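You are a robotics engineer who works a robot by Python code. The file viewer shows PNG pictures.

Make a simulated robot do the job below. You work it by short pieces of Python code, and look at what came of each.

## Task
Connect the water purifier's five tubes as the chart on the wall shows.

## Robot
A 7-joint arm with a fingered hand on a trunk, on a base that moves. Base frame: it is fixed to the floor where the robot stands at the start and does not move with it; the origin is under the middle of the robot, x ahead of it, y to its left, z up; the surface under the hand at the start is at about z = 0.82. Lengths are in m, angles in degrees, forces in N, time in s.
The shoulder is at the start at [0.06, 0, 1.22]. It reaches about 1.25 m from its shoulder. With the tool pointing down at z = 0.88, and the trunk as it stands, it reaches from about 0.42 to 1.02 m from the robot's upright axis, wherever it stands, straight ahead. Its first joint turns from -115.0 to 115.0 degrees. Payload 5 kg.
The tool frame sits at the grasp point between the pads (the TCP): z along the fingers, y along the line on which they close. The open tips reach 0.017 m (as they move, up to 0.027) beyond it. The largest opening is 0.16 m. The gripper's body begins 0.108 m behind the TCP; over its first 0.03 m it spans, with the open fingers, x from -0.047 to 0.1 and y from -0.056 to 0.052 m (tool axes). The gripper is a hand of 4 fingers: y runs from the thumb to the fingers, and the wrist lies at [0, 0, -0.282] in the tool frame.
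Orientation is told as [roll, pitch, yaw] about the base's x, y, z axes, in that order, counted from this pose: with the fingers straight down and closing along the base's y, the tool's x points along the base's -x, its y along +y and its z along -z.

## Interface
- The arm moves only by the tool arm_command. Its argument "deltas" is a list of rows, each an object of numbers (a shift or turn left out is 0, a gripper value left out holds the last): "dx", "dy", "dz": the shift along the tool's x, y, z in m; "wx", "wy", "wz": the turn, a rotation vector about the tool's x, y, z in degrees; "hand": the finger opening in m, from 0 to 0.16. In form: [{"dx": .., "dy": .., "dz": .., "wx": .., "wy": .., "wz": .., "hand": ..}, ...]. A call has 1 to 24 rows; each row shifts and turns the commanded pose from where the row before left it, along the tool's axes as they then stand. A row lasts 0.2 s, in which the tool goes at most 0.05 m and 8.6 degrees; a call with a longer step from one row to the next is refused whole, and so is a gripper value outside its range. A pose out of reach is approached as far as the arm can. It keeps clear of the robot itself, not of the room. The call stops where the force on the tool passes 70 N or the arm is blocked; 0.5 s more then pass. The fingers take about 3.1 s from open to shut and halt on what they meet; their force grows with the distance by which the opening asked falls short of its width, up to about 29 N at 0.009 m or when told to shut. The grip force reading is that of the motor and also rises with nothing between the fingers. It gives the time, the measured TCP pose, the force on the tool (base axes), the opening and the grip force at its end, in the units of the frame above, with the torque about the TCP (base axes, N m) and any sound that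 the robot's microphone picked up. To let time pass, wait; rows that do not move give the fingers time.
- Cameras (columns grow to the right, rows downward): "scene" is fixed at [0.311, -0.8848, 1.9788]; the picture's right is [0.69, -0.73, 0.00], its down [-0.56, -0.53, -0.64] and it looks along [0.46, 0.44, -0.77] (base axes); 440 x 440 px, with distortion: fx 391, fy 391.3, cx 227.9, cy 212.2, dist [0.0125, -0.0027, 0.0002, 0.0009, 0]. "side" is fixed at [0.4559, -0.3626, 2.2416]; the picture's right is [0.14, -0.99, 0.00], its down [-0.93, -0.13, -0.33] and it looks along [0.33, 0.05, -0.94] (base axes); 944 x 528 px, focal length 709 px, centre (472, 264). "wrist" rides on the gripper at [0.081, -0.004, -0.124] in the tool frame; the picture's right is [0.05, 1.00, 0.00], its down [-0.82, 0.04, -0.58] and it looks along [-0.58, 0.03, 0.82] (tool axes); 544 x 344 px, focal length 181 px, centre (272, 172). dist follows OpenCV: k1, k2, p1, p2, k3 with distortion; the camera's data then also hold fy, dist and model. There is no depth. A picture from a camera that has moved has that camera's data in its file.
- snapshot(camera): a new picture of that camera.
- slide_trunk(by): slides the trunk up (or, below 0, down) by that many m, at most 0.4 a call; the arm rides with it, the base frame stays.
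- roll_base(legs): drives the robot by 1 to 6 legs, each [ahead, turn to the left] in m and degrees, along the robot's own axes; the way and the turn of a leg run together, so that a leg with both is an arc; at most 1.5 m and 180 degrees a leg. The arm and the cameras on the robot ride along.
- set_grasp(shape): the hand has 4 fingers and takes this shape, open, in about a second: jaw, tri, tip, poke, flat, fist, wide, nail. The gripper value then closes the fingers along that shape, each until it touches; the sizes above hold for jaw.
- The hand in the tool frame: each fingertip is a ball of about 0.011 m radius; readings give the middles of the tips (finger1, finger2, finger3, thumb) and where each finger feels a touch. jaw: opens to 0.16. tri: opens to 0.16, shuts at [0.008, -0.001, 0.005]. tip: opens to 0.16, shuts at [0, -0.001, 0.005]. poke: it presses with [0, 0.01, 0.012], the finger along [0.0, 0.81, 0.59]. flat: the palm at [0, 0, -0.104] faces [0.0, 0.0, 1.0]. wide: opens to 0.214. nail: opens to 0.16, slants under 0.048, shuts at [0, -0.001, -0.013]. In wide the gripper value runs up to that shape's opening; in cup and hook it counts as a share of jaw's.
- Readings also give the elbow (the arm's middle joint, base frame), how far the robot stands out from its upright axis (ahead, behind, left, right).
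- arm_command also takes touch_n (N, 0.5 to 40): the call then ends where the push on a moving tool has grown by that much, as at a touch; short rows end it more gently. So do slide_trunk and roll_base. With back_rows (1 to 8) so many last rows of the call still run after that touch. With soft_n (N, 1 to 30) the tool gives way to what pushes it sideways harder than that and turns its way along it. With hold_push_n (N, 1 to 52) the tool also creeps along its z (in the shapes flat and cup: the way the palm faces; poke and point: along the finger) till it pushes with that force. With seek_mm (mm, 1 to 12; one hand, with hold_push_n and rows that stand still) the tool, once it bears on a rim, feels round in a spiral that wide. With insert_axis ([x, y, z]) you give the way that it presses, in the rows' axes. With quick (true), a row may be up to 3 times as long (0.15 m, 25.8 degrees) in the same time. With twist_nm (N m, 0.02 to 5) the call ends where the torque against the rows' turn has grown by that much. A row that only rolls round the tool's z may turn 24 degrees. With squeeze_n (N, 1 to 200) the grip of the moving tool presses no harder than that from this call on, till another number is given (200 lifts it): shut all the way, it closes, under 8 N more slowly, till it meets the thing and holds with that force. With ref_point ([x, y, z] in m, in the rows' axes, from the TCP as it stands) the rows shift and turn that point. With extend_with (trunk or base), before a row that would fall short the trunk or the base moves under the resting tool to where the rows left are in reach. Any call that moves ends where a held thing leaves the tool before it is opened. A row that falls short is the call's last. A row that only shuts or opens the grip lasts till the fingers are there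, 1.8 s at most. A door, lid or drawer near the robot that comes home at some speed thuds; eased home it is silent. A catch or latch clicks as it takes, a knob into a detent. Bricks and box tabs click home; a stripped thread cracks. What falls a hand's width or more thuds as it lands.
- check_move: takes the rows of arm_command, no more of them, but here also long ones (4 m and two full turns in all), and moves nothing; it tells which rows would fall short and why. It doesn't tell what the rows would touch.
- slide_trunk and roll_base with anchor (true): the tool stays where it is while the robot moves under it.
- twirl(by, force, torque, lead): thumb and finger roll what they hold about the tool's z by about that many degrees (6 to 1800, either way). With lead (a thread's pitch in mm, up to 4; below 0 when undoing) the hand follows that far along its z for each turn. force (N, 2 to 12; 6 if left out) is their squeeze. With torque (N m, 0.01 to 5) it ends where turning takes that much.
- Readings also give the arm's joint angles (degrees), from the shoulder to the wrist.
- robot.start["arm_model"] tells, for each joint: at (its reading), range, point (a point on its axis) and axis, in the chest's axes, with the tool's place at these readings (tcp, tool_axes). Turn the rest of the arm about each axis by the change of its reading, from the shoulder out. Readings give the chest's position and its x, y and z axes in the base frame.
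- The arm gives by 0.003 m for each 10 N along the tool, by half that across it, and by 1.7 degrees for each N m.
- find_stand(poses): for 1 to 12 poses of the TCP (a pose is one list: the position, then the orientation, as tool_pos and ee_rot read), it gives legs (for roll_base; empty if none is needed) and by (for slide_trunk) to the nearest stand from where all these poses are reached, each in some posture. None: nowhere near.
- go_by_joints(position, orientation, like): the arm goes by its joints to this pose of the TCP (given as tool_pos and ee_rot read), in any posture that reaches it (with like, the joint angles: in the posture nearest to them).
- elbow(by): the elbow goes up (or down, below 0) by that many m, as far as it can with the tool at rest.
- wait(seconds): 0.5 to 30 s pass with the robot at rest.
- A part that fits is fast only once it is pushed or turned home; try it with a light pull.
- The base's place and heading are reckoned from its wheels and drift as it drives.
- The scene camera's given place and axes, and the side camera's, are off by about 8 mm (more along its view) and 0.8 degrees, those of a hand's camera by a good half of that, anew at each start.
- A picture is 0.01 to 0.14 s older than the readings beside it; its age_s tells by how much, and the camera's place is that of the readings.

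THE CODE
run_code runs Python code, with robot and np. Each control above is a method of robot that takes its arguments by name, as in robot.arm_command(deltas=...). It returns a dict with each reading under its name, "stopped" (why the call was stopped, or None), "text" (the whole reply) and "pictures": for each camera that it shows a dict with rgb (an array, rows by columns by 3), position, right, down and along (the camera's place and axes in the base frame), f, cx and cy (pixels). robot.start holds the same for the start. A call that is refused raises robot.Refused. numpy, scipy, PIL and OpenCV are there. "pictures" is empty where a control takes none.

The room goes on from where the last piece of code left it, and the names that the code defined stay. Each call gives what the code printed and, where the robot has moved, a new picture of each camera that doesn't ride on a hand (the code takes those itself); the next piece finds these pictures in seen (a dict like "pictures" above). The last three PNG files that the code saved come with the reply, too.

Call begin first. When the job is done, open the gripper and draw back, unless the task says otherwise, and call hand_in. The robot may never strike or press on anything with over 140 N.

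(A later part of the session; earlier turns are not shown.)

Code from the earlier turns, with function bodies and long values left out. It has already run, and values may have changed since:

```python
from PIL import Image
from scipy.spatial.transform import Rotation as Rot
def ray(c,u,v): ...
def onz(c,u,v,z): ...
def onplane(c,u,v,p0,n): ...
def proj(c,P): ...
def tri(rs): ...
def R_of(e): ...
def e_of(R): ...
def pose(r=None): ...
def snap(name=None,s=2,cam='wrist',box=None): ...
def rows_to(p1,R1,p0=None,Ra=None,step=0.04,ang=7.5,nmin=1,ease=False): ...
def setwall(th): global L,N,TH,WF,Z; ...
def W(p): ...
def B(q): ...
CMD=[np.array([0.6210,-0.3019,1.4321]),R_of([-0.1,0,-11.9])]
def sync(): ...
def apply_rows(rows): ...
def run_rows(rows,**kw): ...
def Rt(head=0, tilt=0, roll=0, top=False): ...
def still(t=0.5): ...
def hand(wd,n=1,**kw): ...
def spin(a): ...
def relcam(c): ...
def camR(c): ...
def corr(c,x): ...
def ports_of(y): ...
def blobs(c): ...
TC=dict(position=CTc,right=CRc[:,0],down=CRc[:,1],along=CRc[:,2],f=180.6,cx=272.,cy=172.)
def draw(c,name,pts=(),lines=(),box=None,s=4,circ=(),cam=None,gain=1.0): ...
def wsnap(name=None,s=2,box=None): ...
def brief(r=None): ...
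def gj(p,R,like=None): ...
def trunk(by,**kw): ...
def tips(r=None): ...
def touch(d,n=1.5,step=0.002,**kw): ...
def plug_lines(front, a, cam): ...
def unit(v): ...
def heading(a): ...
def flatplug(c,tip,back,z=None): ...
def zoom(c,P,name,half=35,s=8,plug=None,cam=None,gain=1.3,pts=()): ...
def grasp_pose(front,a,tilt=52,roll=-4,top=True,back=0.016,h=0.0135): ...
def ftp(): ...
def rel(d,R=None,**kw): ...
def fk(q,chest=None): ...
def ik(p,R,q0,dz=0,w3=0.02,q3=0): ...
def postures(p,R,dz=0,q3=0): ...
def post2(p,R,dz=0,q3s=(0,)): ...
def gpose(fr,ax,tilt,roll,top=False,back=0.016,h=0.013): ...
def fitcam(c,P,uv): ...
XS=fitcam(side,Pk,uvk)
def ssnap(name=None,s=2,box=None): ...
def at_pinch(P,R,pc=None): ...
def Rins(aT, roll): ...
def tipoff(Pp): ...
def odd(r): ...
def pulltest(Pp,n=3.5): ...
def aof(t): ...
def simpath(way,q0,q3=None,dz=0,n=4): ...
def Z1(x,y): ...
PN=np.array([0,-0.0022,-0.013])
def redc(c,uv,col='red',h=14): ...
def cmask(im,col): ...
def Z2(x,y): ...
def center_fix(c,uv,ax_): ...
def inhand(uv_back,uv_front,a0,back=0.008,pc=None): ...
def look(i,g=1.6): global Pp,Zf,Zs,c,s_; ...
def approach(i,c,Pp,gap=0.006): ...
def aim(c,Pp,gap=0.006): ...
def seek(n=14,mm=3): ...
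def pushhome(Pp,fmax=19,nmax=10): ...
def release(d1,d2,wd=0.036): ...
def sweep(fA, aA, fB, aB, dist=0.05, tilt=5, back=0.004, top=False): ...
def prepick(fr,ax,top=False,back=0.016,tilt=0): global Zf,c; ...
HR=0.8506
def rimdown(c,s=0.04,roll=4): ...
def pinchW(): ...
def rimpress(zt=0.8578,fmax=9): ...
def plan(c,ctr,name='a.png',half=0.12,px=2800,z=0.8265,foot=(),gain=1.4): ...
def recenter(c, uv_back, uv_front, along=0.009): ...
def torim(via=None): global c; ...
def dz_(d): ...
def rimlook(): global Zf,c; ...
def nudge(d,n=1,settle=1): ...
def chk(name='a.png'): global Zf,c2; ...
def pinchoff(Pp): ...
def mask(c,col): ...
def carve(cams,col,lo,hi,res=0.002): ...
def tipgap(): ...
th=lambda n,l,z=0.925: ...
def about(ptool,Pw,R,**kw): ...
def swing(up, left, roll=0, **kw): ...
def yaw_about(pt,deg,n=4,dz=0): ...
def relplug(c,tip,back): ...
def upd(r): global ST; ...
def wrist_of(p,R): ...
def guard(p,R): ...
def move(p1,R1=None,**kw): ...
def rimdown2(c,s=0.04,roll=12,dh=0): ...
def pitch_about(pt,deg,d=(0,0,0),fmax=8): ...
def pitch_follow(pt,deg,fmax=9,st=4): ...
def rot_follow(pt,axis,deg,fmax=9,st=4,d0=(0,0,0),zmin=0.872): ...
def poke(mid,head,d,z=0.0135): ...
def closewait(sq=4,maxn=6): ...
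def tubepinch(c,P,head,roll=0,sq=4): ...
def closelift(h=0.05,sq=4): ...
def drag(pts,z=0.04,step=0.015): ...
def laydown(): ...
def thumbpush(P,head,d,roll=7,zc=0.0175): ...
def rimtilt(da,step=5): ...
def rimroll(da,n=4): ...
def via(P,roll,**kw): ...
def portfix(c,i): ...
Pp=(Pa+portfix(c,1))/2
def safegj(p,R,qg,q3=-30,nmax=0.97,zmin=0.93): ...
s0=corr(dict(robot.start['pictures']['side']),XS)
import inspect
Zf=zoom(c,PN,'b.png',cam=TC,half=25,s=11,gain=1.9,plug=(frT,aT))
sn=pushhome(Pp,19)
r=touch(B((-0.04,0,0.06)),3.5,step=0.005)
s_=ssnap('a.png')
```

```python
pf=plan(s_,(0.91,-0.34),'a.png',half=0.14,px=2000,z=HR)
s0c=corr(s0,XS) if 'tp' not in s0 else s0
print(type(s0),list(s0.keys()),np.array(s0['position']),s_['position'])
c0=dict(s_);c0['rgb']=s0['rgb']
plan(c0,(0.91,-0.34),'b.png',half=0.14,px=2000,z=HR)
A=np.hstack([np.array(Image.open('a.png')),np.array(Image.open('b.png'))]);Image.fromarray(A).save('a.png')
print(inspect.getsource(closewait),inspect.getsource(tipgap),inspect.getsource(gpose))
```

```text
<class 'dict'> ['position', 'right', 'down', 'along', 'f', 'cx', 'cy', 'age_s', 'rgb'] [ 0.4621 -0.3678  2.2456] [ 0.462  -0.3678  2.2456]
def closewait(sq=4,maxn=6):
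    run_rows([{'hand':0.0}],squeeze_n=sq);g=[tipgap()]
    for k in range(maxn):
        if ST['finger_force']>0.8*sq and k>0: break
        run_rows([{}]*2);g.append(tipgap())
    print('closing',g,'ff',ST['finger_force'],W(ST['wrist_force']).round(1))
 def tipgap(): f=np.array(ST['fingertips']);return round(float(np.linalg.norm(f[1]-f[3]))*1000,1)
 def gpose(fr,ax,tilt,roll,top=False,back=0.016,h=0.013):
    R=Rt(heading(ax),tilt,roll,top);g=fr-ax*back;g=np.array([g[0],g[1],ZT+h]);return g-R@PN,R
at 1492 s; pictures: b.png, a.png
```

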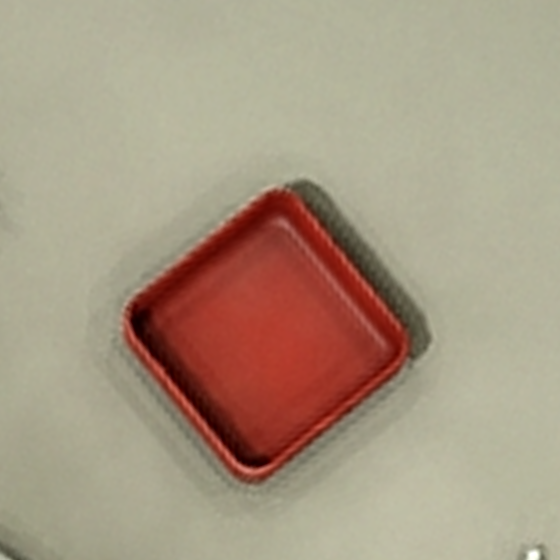

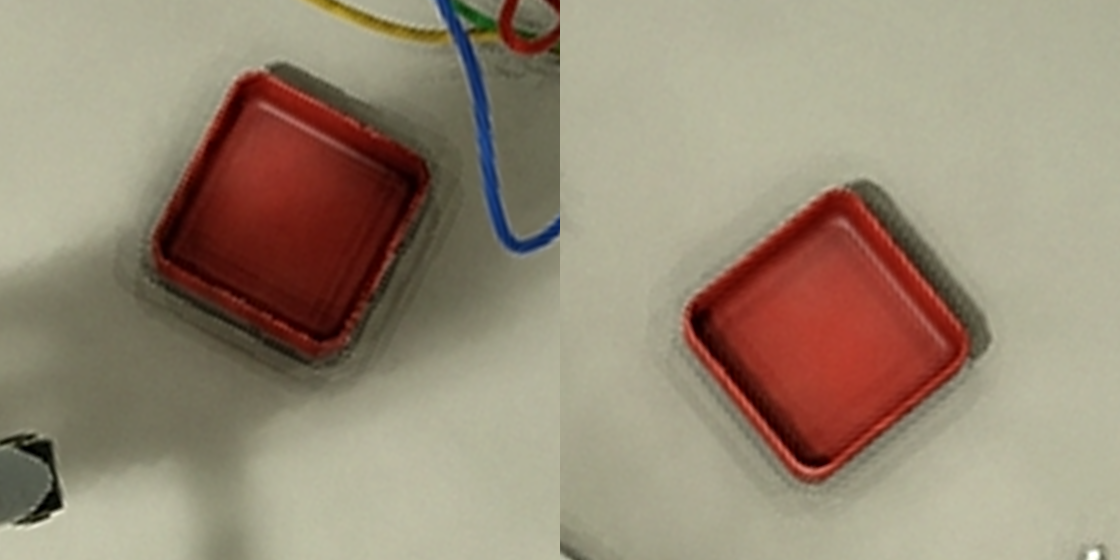

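```python
hand(0.03,0)
R=Rt(61,0,0);move(at_pinch(B((0.85,-0.27,0.93)),R),R,step=0.02,ang=6,quiet=True);brief()
M0=pf(237,306);M0[2]=HR
move(at_pinch(M0+Z*0.02,R),R,step=0.012,quiet=True,settle=2);brief()
c=wsnap('b.png');print(W(M0),tips())
draw(c,'c.png',pts=[M0,M0-Z*0.01,pinchW()],box=(172,100,372,240),s=5,gain=1.6)
```

```text
t 1496.4 W [ 0.8482 -0.2666  0.9207] F [0.5 0.4 0.9] T [-0.   -0.04  0.  ] w 0.0291 ff 0.1 q [24.7, 65.2, 20.5, 100.6, -50.8, 24.2, -118.5] elb [ 0.65 -0.36  1.61] stop None
t 1498.7 W [ 0.8949 -0.3171  0.8597] F [0.4 0.2 0.4] T [ 0.02 -0.02 -0.03] w 0.0291 ff 0.1 q [28.2, 74.7, 22.6, 87.2, -50.1, 28.8, -126.5] elb [ 0.66 -0.39  1.53] stop None
[ 0.897  -0.3185  0.8506] [[ 0.7738 -0.2844  0.8726]
 [ 0.8725 -0.3047  0.8718]
 [ 0.8004 -0.2305  0.8752]
 [ 0.92   -0.3307  0.8737]]
at 1499 s; pictures: scene, side, b.png, c.png
```

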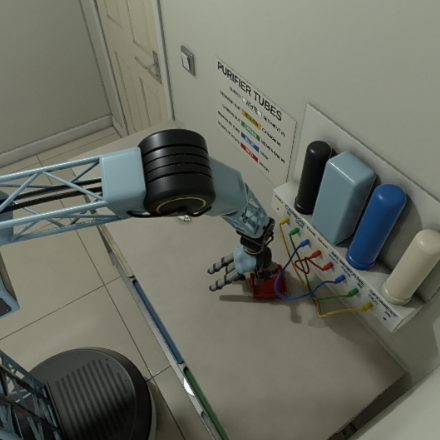

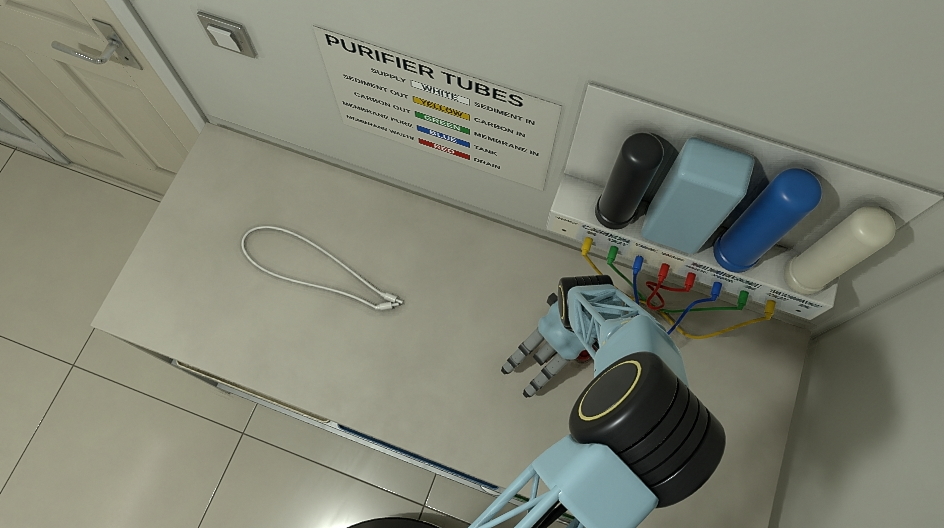

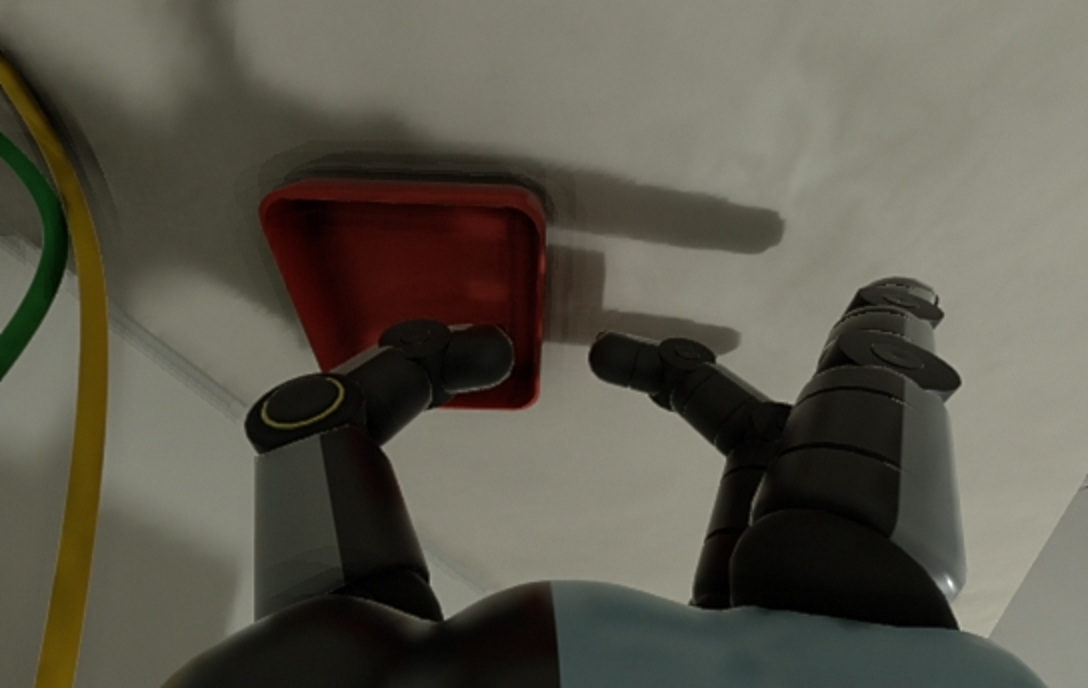

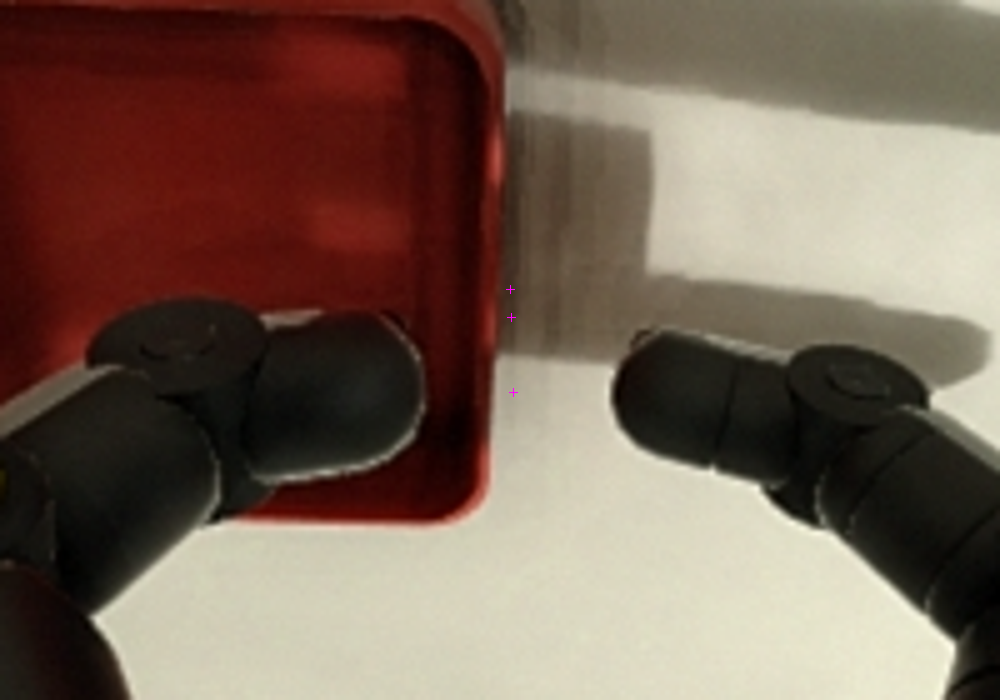

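```python
move(CMD[0]-CMD[1][:,1]*0.003,quiet=True,settle=0)
r=touch(-Z*(pinchW()[2]-0.842),2,step=0.002);print(r['stopped'],tips()[:,2])
closewait(4);ftp();sync()
P0=pinchW();print(W(P0))
ctr_now=pf(292,211);ctr_0=pf(266,334);print(W(ctr_now),W(ctr_0))
Rz=Rot.from_rotvec(Z*np.radians(-23)).as_matrix()
d=P0-ctr_now;d[2]=0;P1=ctr_0+Rz@d;P1[2]=P0[2]+0.001;print(W(P1))
R=Rz@CMD[1];move(at_pinch(P1,R),R,step=0.004,ang=1.5,settle=2);ftp()
c=wsnap('b.png')
```

```text
None [0.8431 0.8423 0.8457 0.8442]
closing [23.9, 23.9] ff 3.8 [-0.7  0.1  0.4]
   w 0.0 ff 3.8 [[0.0302, 0.1062, -0.0012], [0.0005, 0.0079, -0.0123], [-0.0301, 0.1055, -0.0015], [0.0004, -0.0159, -0.0148]] [None, [0.0, -0.0009, -0.0122], None, [0.0, -0.0041, -0.0132]]
[ 0.8998 -0.3199  0.8432]
[ 0.9445 -0.346   0.8285] [ 0.883  -0.333   0.8285]
[ 0.852  -0.2915  0.8442]
t 1509.1 W [ 0.8489 -0.2892  0.8314] F [-0.7 -0.4  0.3] T [ 0.01 -0.01  0.02] w 0.0 ff 3.9 q [21.0, 73.4, 13.3, 93.9, -44.3, 17.9, -102.5] elb [ 0.68 -0.34  1.54] stop None
   err [-0.0018  0.0005  0.0002] 0.35
   w 0.0 ff 3.9 [[0.0302, 0.1062, -0.0012], [0.0005, 0.0079, -0.0123], [-0.0301, 0.1055, -0.0015], [0.0004, -0.0159, -0.0148]] [None, [0.0002, -0.0006, -0.0116], None, [0.0007, -0.0049, -0.0139]]
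at 1509 s; pictures: scene, side, b.png
```

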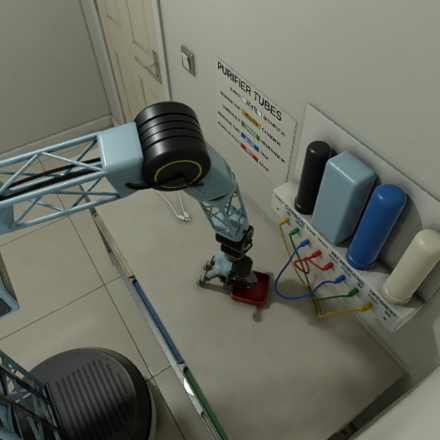

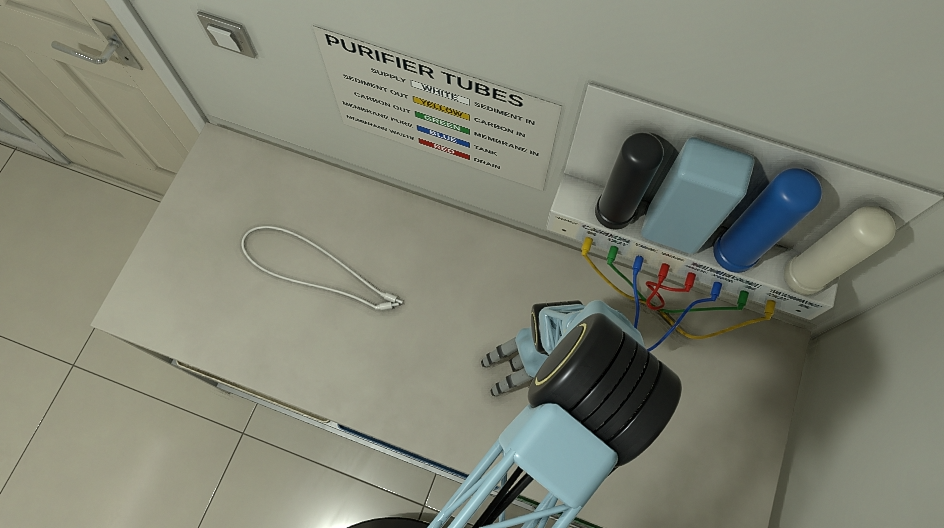

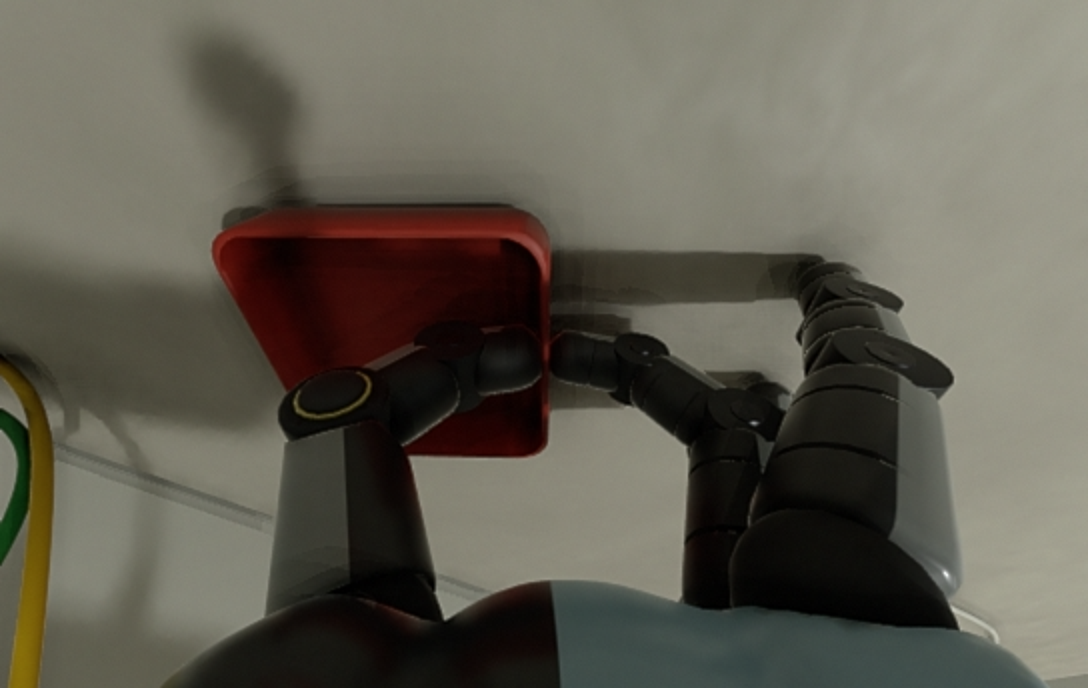

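```python
hand(0.02,1);sync();r=touch(Z*0.05,2.5,step=0.005);brief()
R=Rt(20,0,0);move(at_pinch(B((0.80,-0.08,1.0)),R),R,step=0.02,ang=6,quiet=True);brief()
s_=ssnap();c=wsnap('c.png')
def traycheck(s_):
    plan(s_,(0.883,-0.333),'a.png',half=0.12,px=2200,z=HR);c0=dict(s_);c0['rgb']=s0['rgb']
    plan(c0,(0.883,-0.333),'b.png',half=0.12,px=2200,z=HR)
    A=np.hstack([np.array(Image.open('a.png')),np.array(Image.open('b.png'))]);Image.fromarray(A).save('a.png')
traycheck(s_)
pf=plan(c,(0.85,0.1),'b.png',half=0.32,px=1400)
```

```text
t 1513.3 W [ 0.8501 -0.2892  0.882 ] F [ 0.3  0.3 -0.6] T [0.02 0.02 0.04] w 0.0211 ff 0.0 q [22.4, 68.2, 15.1, 97.5, -43.7, 20.0, -103.1] elb [ 0.67 -0.34  1.58] stop None
t 1517.4 W [ 0.801  -0.0788  0.9862] F [-0.4  0.7  0. ] T [-0.02 -0.   -0.01] w 0.0212 ff 0.0 q [0.7, 54.3, 11.8, 111.0, -31.2, 18.1, -73.8] elb [ 0.65 -0.17  1.7 ] stop None
at 1517 s; pictures: scene, side, c.png, a.png, b.png
```

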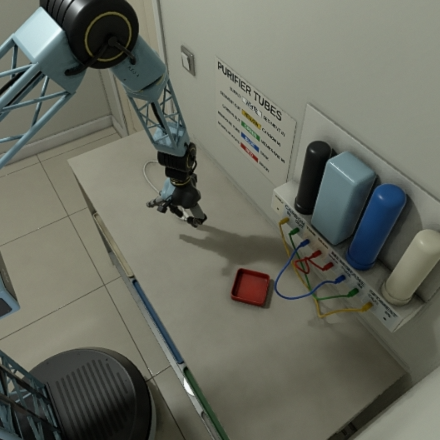

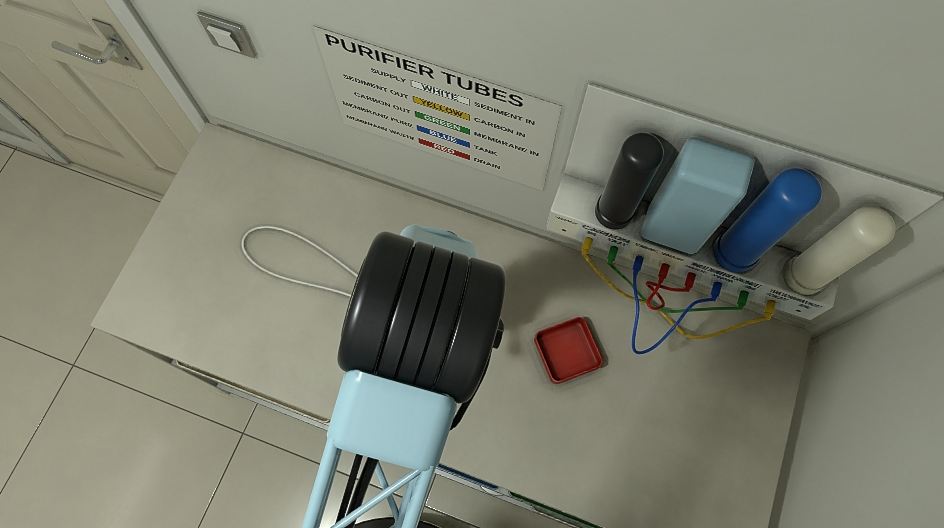

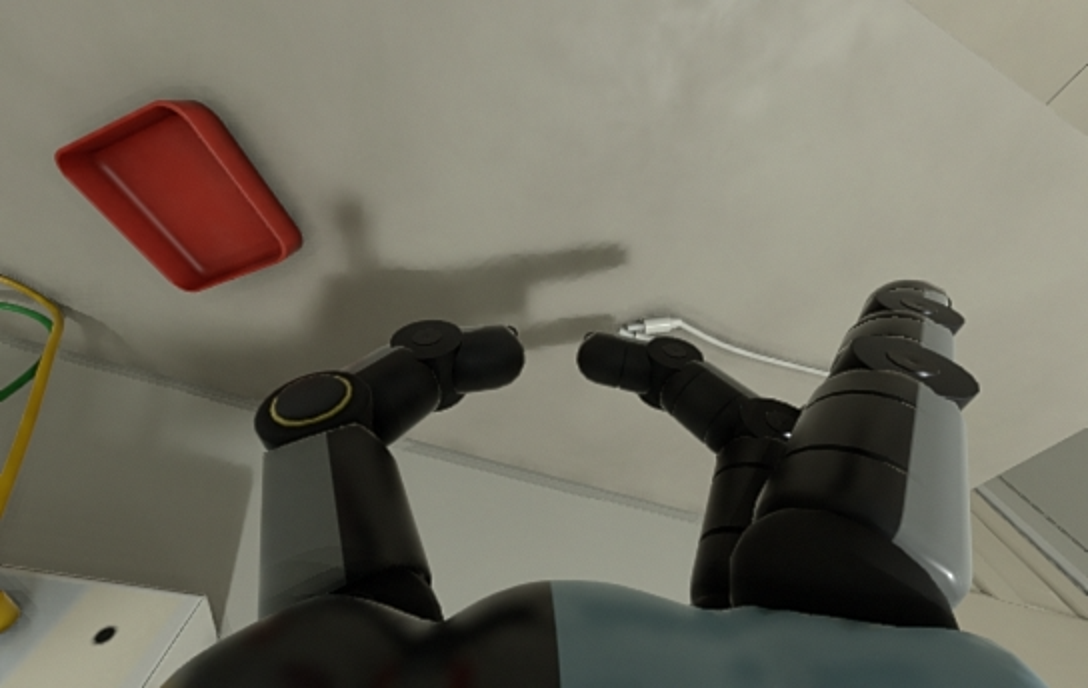

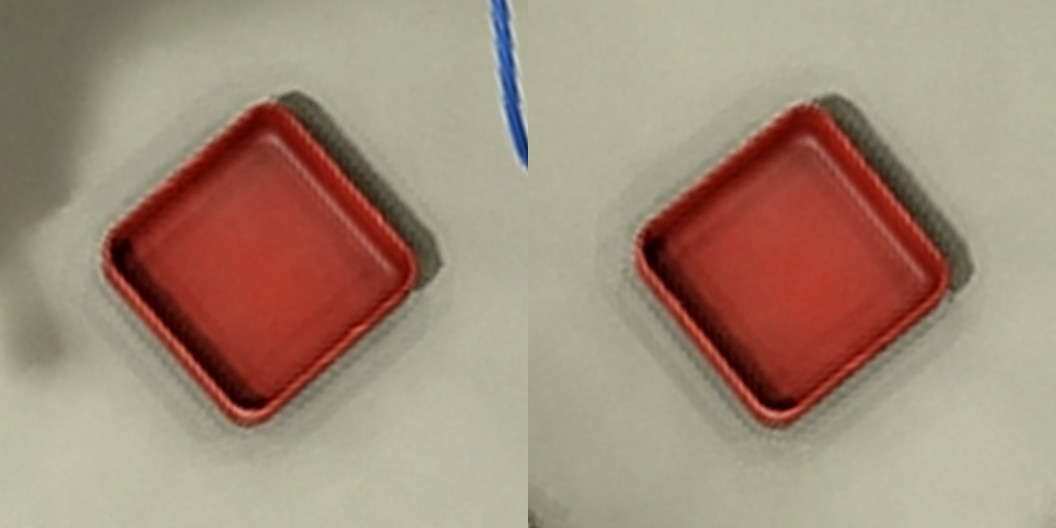

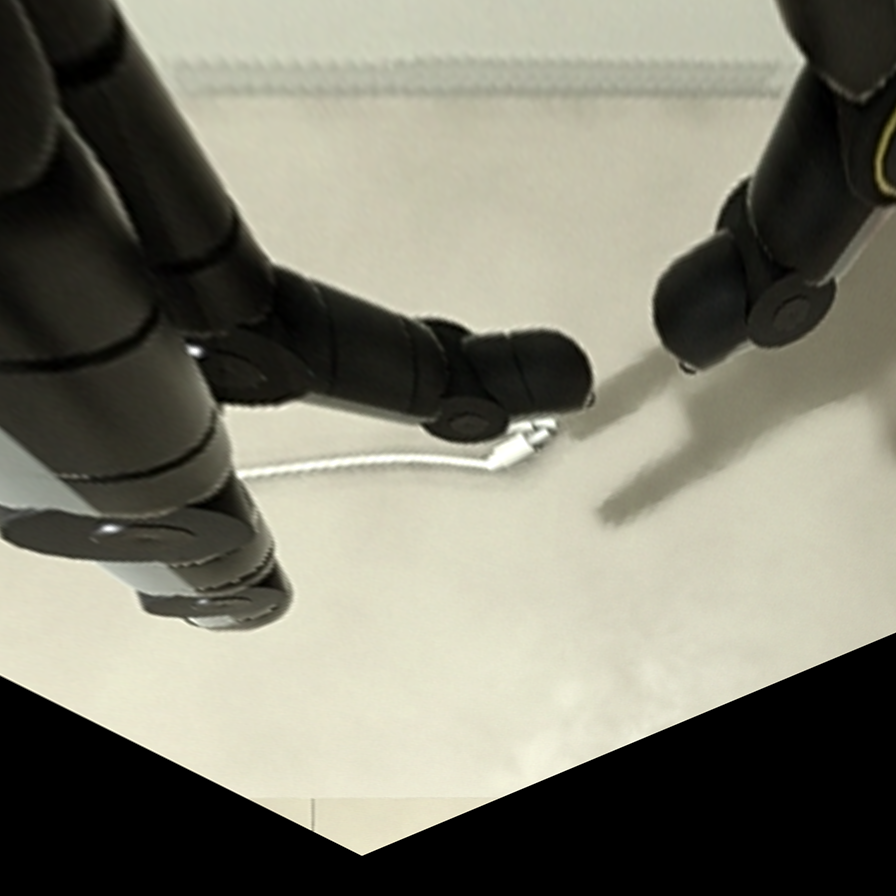

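```python
R=Rt(-30,0,0);move(at_pinch(B((0.83,0.02,1.0)),R),R,step=0.02,ang=6,quiet=True);brief()
R=Rt(-90,0,0);move(at_pinch(B((0.87,0.02,0.96)),R),R,step=0.02,ang=6,quiet=True,settle=2);brief()
c=wsnap('c.png');pf=plan(c,(0.87,0.13),'b.png',half=0.16,px=2800,gain=1.15)
```

```text
t 1520.2 W [0.8332 0.021  0.989 ] F [-0.1  0.9 -0.1] T [ 0.01 -0.01 -0.01] w 0.0212 ff 0.1 q [-14.2, 55.9, 4.0, 103.0, -8.2, 21.4, -36.0] elb [ 0.65 -0.06  1.68] stop None
t 1523.3 W [0.8733 0.0201 0.9463] F [ 0.1  0.6 -0.8] T [-0.02 -0.02  0.02] w 0.0212 ff 0.1 q [-21.1, 62.4, -6.7, 94.4, 15.6, 24.4, 3.6] elb [ 0.65 -0.01  1.63] stop None
at 1523 s; pictures: scene, side, c.png, b.png
```

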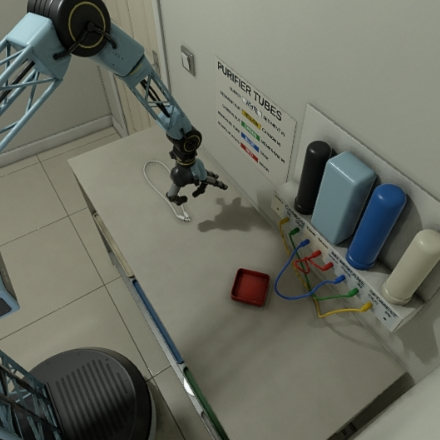

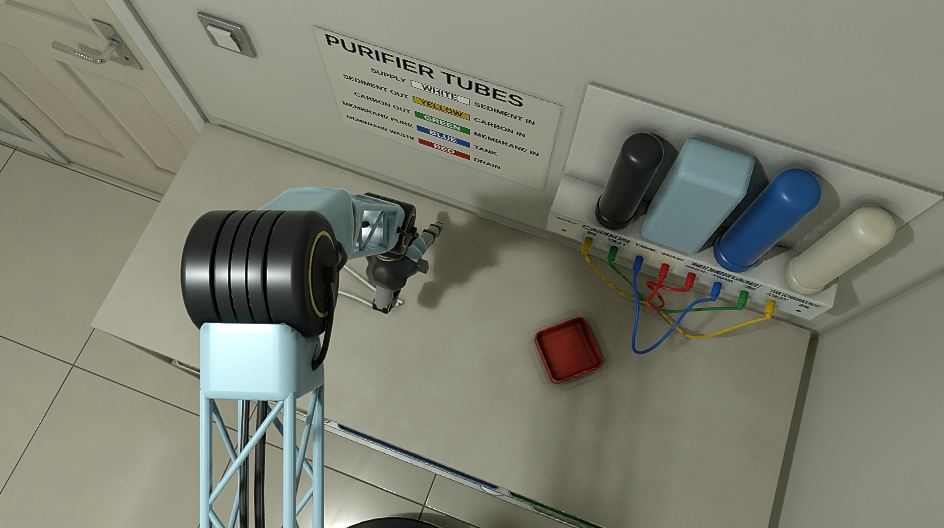

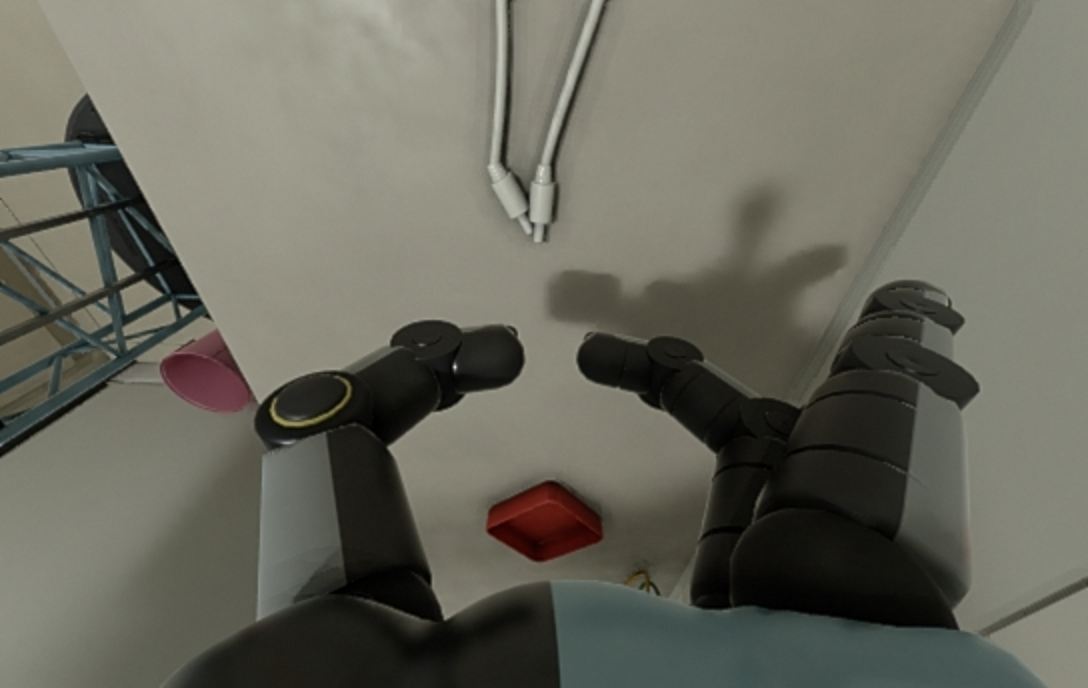

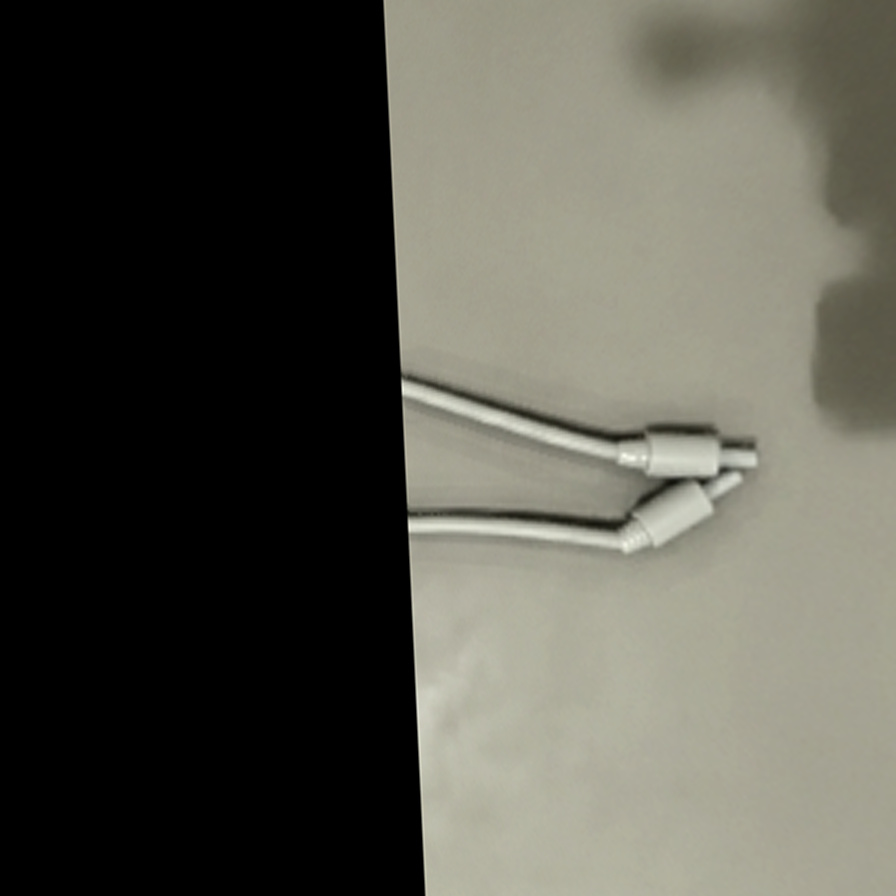

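```python
Pt=pf(476,467);print(W(Pt))
hand(0.10,1);ftp()
thumbpush(Pt,-90,(-0.095,0.0,0))
hand(0.028,0)
R=Rt(-90,0,0);move(at_pinch(B((0.84,0.04,0.96)),R),R,step=0.02,ang=6,quiet=True,settle=2);brief()
c=wsnap('c.png');pf=plan(c,(0.84,0.08),'b.png',half=0.16,px=2800,gain=1.15)
```

```text
[0.8632 0.12   0.8285]
   w 0.0978 ff 0.1 [[0.03, 0.1245, -0.0156], [-0.0004, 0.0599, 0.0059], [-0.0305, 0.1232, -0.0151], [-0.0002, -0.0632, 0.004]] None
[0.8632 0.1189 0.8369] [0.8794 0.8505 0.8786 0.8369] None None
[-0.2 -1.   0. ]
t 1540.2 W [0.8441 0.0379 0.9485] F [ 0.2 -0.1  0.5] T [-0.    0.01  0.01] w 0.0288 ff 0.0 q [-23.4, 60.8, -6.4, 98.7, 16.0, 21.4, 5.2] elb [0.64 0.   1.64] stop None
at 1540 s; pictures: scene, side, c.png, b.png
```

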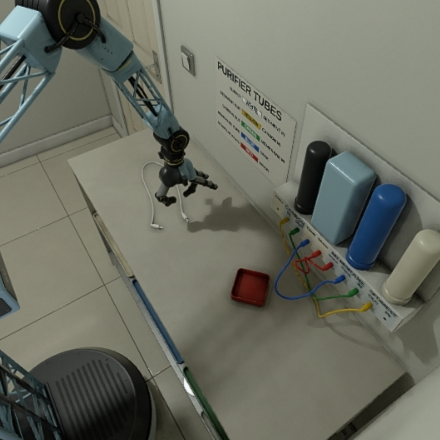

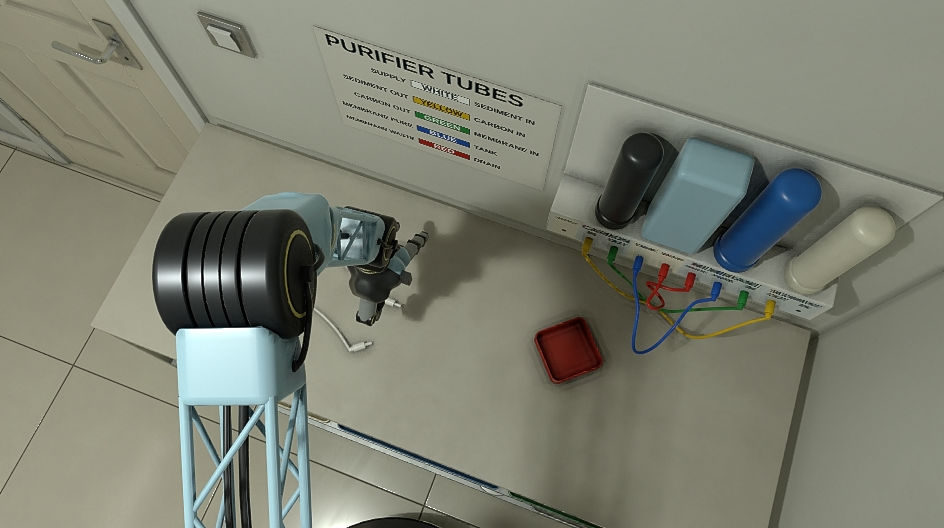

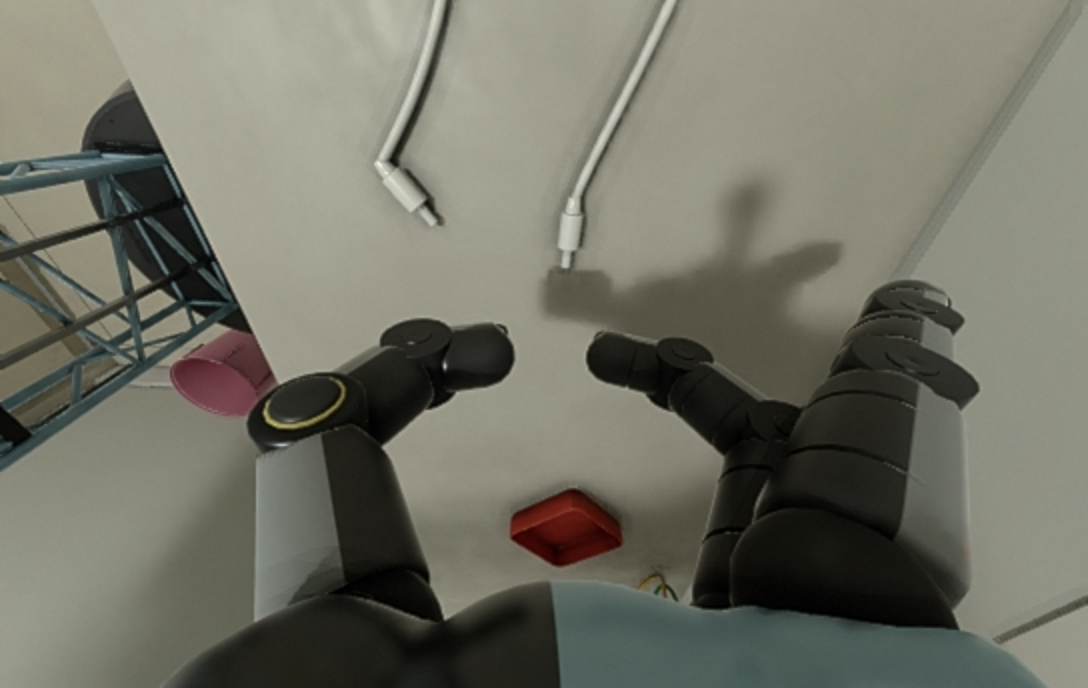

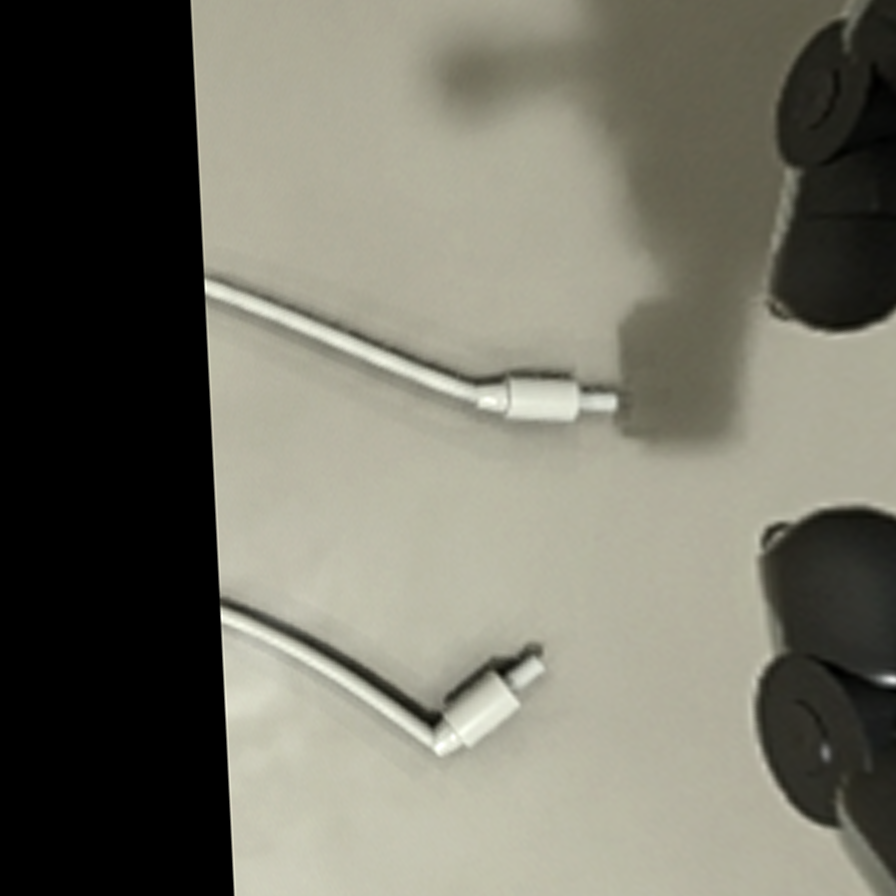

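```python
fr=pf(576,401);ax=unit(pf(616,403)-pf(480,397));print(W(fr),heading(ax))
prepick(fr,ax,back=0.016);brief()
```

```text
[0.8568 0.0343 0.8285] -92.52611691161948
True [0.8331 0.8298 0.8327 0.8327] [None, [0.0011, 0.0184, -0.001], None, [-0.0003, -0.0272, -0.0017]]
a.png origin (np.int64(244), np.int64(156)) scale 10
t 1545.1 W [0.8602 0.0517 0.8182] F [-0.4  0.8  0.8] T [0.04 0.03 0.  ] w 0.0288 ff 0.0 q [-23.5, 75.3, -5.8, 86.5, 17.4, 19.2, 8.1] elb [0.67 0.02 1.52] stop stopped in row 13: the force on the tool changed by as much as was asked; the commanded pose now lies on the row's line, as far along as the tool got
at 1545 s; pictures: scene, side, a.png
```

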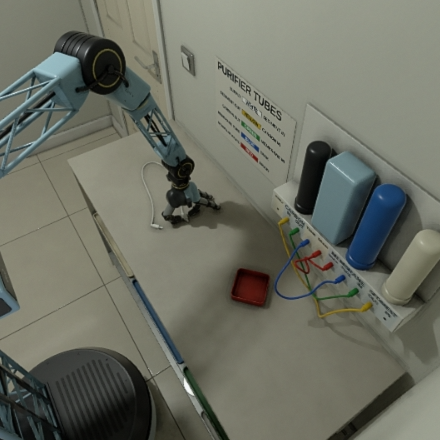

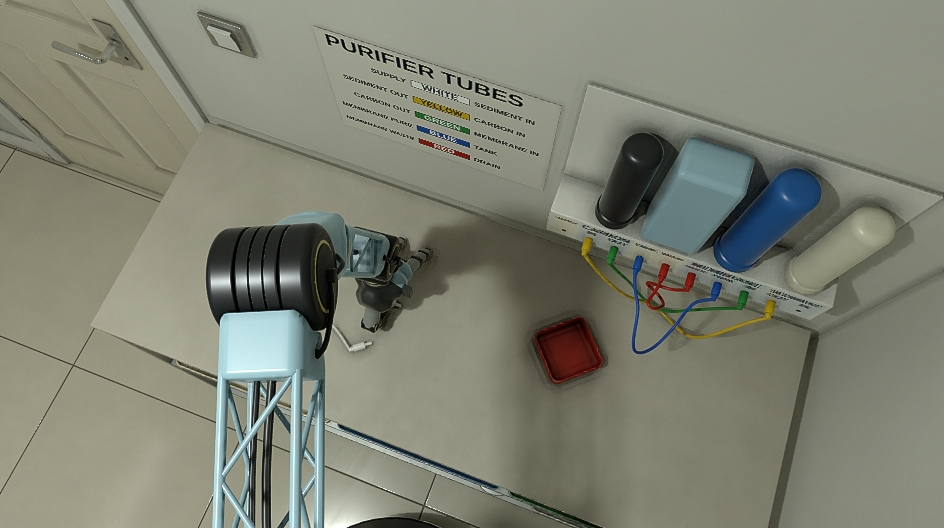

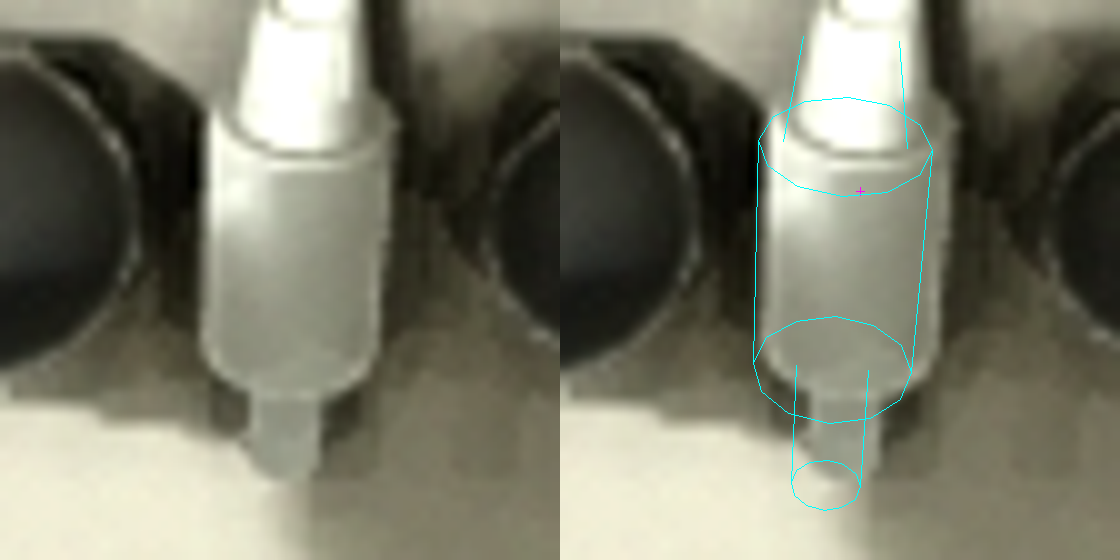

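```python
recenter(c,Zf(303,120),Zf(290,343))
ok=closelift(0.04);print(ok)
c=wsnap('c.png');Zf=zoom(c,PN,'b.png',cam=TC,half=28,s=10,gain=1.5,pts=[PN])
```

```text
shift [-0.0002 -0.0003  0.    ] len 0.023504976360430425
closing [40.1, 33.3] ff 3.9 [ 2.  -1.   3.6]
   w 0.0099 ff 3.9 [[0.0298, 0.1166, -0.0073], [-0.0005, 0.0139, -0.012], [-0.0302, 0.1165, -0.0079], [0.0005, -0.0193, -0.0137]] [[0.0301, 0.1165, 0.0008], [0.0012, 0.005, -0.0113], [-0.029, 0.1162, 0.0011], [-0.0005, -0.0087, -0.0105]]
   w 0.0099 ff 4.6 [[0.0298, 0.1131, -0.0055], [-0.0005, 0.0139, -0.012], [-0.0302, 0.106, -0.0009], [0.0005, -0.0193, -0.0137]] [None, [-0.0001, 0.0046, -0.0114], None, [0.0007, -0.009, -0.0114]]
True
b.png origin (np.int64(245), np.int64(151)) scale 10
at 1548 s; pictures: scene, side, c.png, b.png
```

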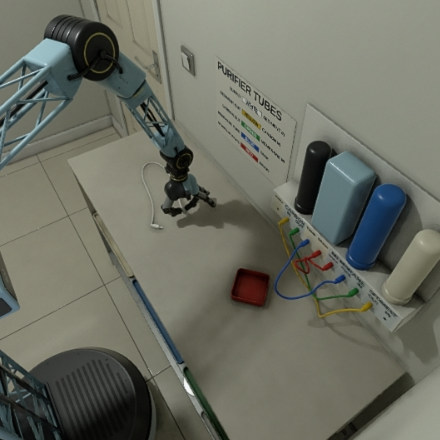

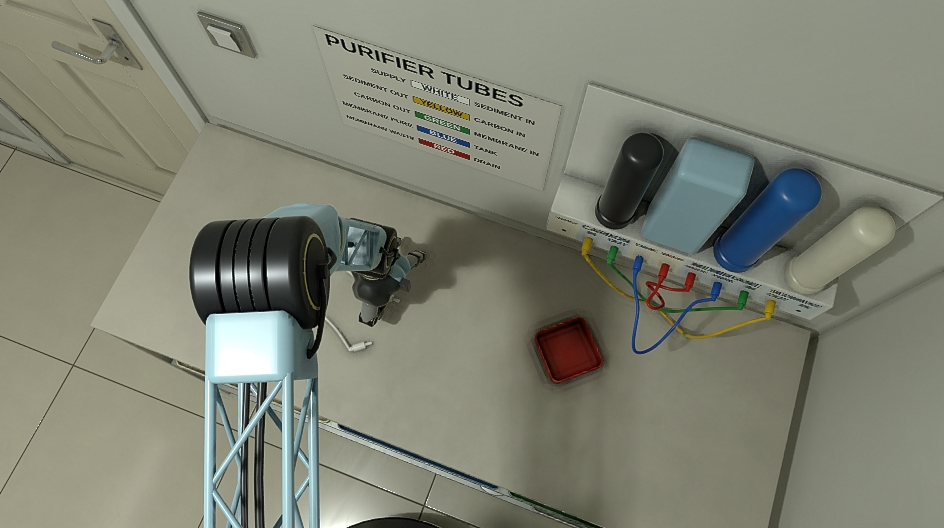

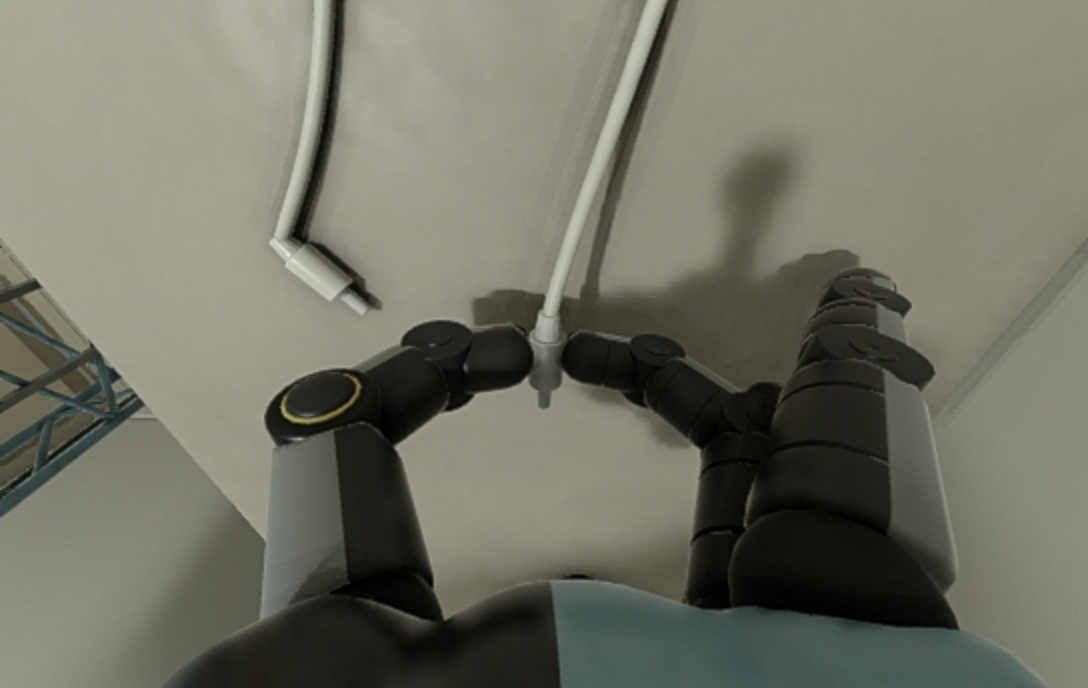

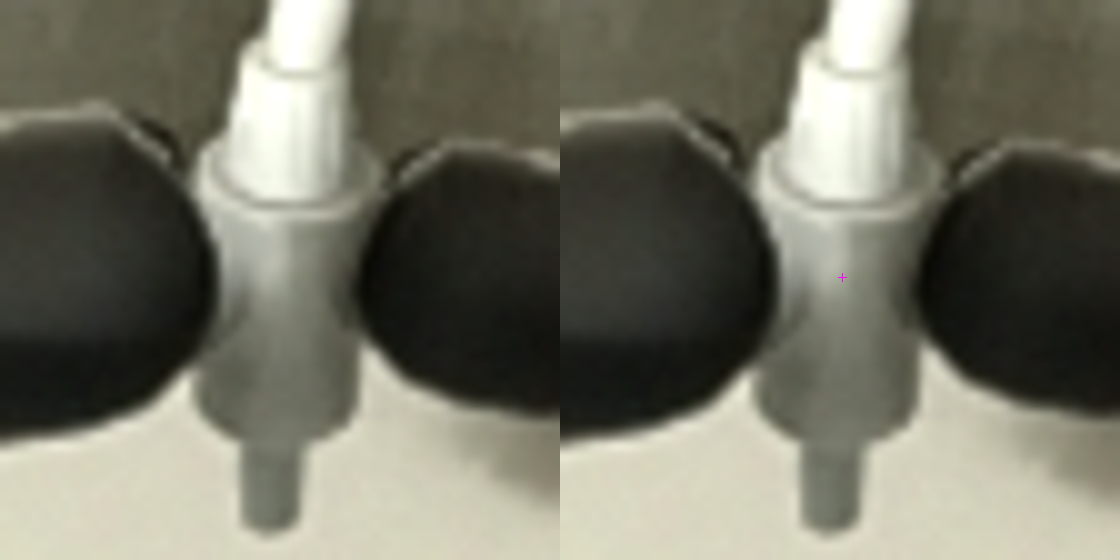

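```python
RF0=B((0.8948,-0.2653,HR));rax=np.cos(np.radians(-49))*N+np.sin(np.radians(-49))*L
run_rows([{}],squeeze_n=6)
for P,h,ro in [((0.86,-0.08,0.876),-85,2),((0.872,-0.20,0.879),-65,6)]:
    R=Rt(h,0,ro);r=move(at_pinch(B(P),R),R,step=0.01,ang=4,quiet=True,settle=0);brief()
R=Rt(heading(rax),0,9);move(at_pinch(RF0+rax*0.03+Z*0.028,R),R,step=0.008,ang=4,quiet=True,settle=2);brief();ftp()
c=wsnap('c.png');pf=plan(c,(0.89,-0.28),'b.png',half=0.1,px=4500,z=HR,gain=1.5)
Zf=zoom(c,PN,'a.png',cam=TC,half=28,s=10,gain=1.5,pts=[PN])
```

```text
t 1552.5 W [ 0.8626 -0.0799  0.8632] F [-0.   0.7 -1.4] T [0.   0.03 0.01] w 0.0091 ff 6.3 q [-10.2, 68.8, -2.5, 96.4, 9.7, 12.9, -5.6] elb [ 0.69 -0.09  1.58] stop None
t 1555.4 W [ 0.8762 -0.1975  0.8662] F [-0.3 -0.7 -0.8] T [-0.   -0.04 -0.02] w 0.0091 ff 5.7 q [7.1, 68.3, 4.4, 97.9, -4.9, 8.8, -26.2] elb [ 0.7  -0.23  1.58] stop None
t 1558.5 W [ 0.9186 -0.2845  0.8656] F [-0.7  0.8  0. ] T [-0.04  0.02 -0.01] w 0.0091 ff 5.9 q [21.0, 71.6, 12.3, 89.6, -16.0, 14.8, -43.5] elb [ 0.67 -0.34  1.55] stop None
   w 0.0091 ff 5.9 [[0.0292, 0.1015, 0.0019], [0.0005, 0.013, -0.0113], [-0.0306, 0.0938, 0.0051], [0.0005, -0.0193, -0.0137]] [None, [-0.0002, 0.0052, -0.0108], None, [-0.0002, -0.009, -0.0116]]
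a.png origin (np.int64(245), np.int64(151)) scale 10
at 1559 s; pictures: scene, side, c.png, b.png, a.png
```

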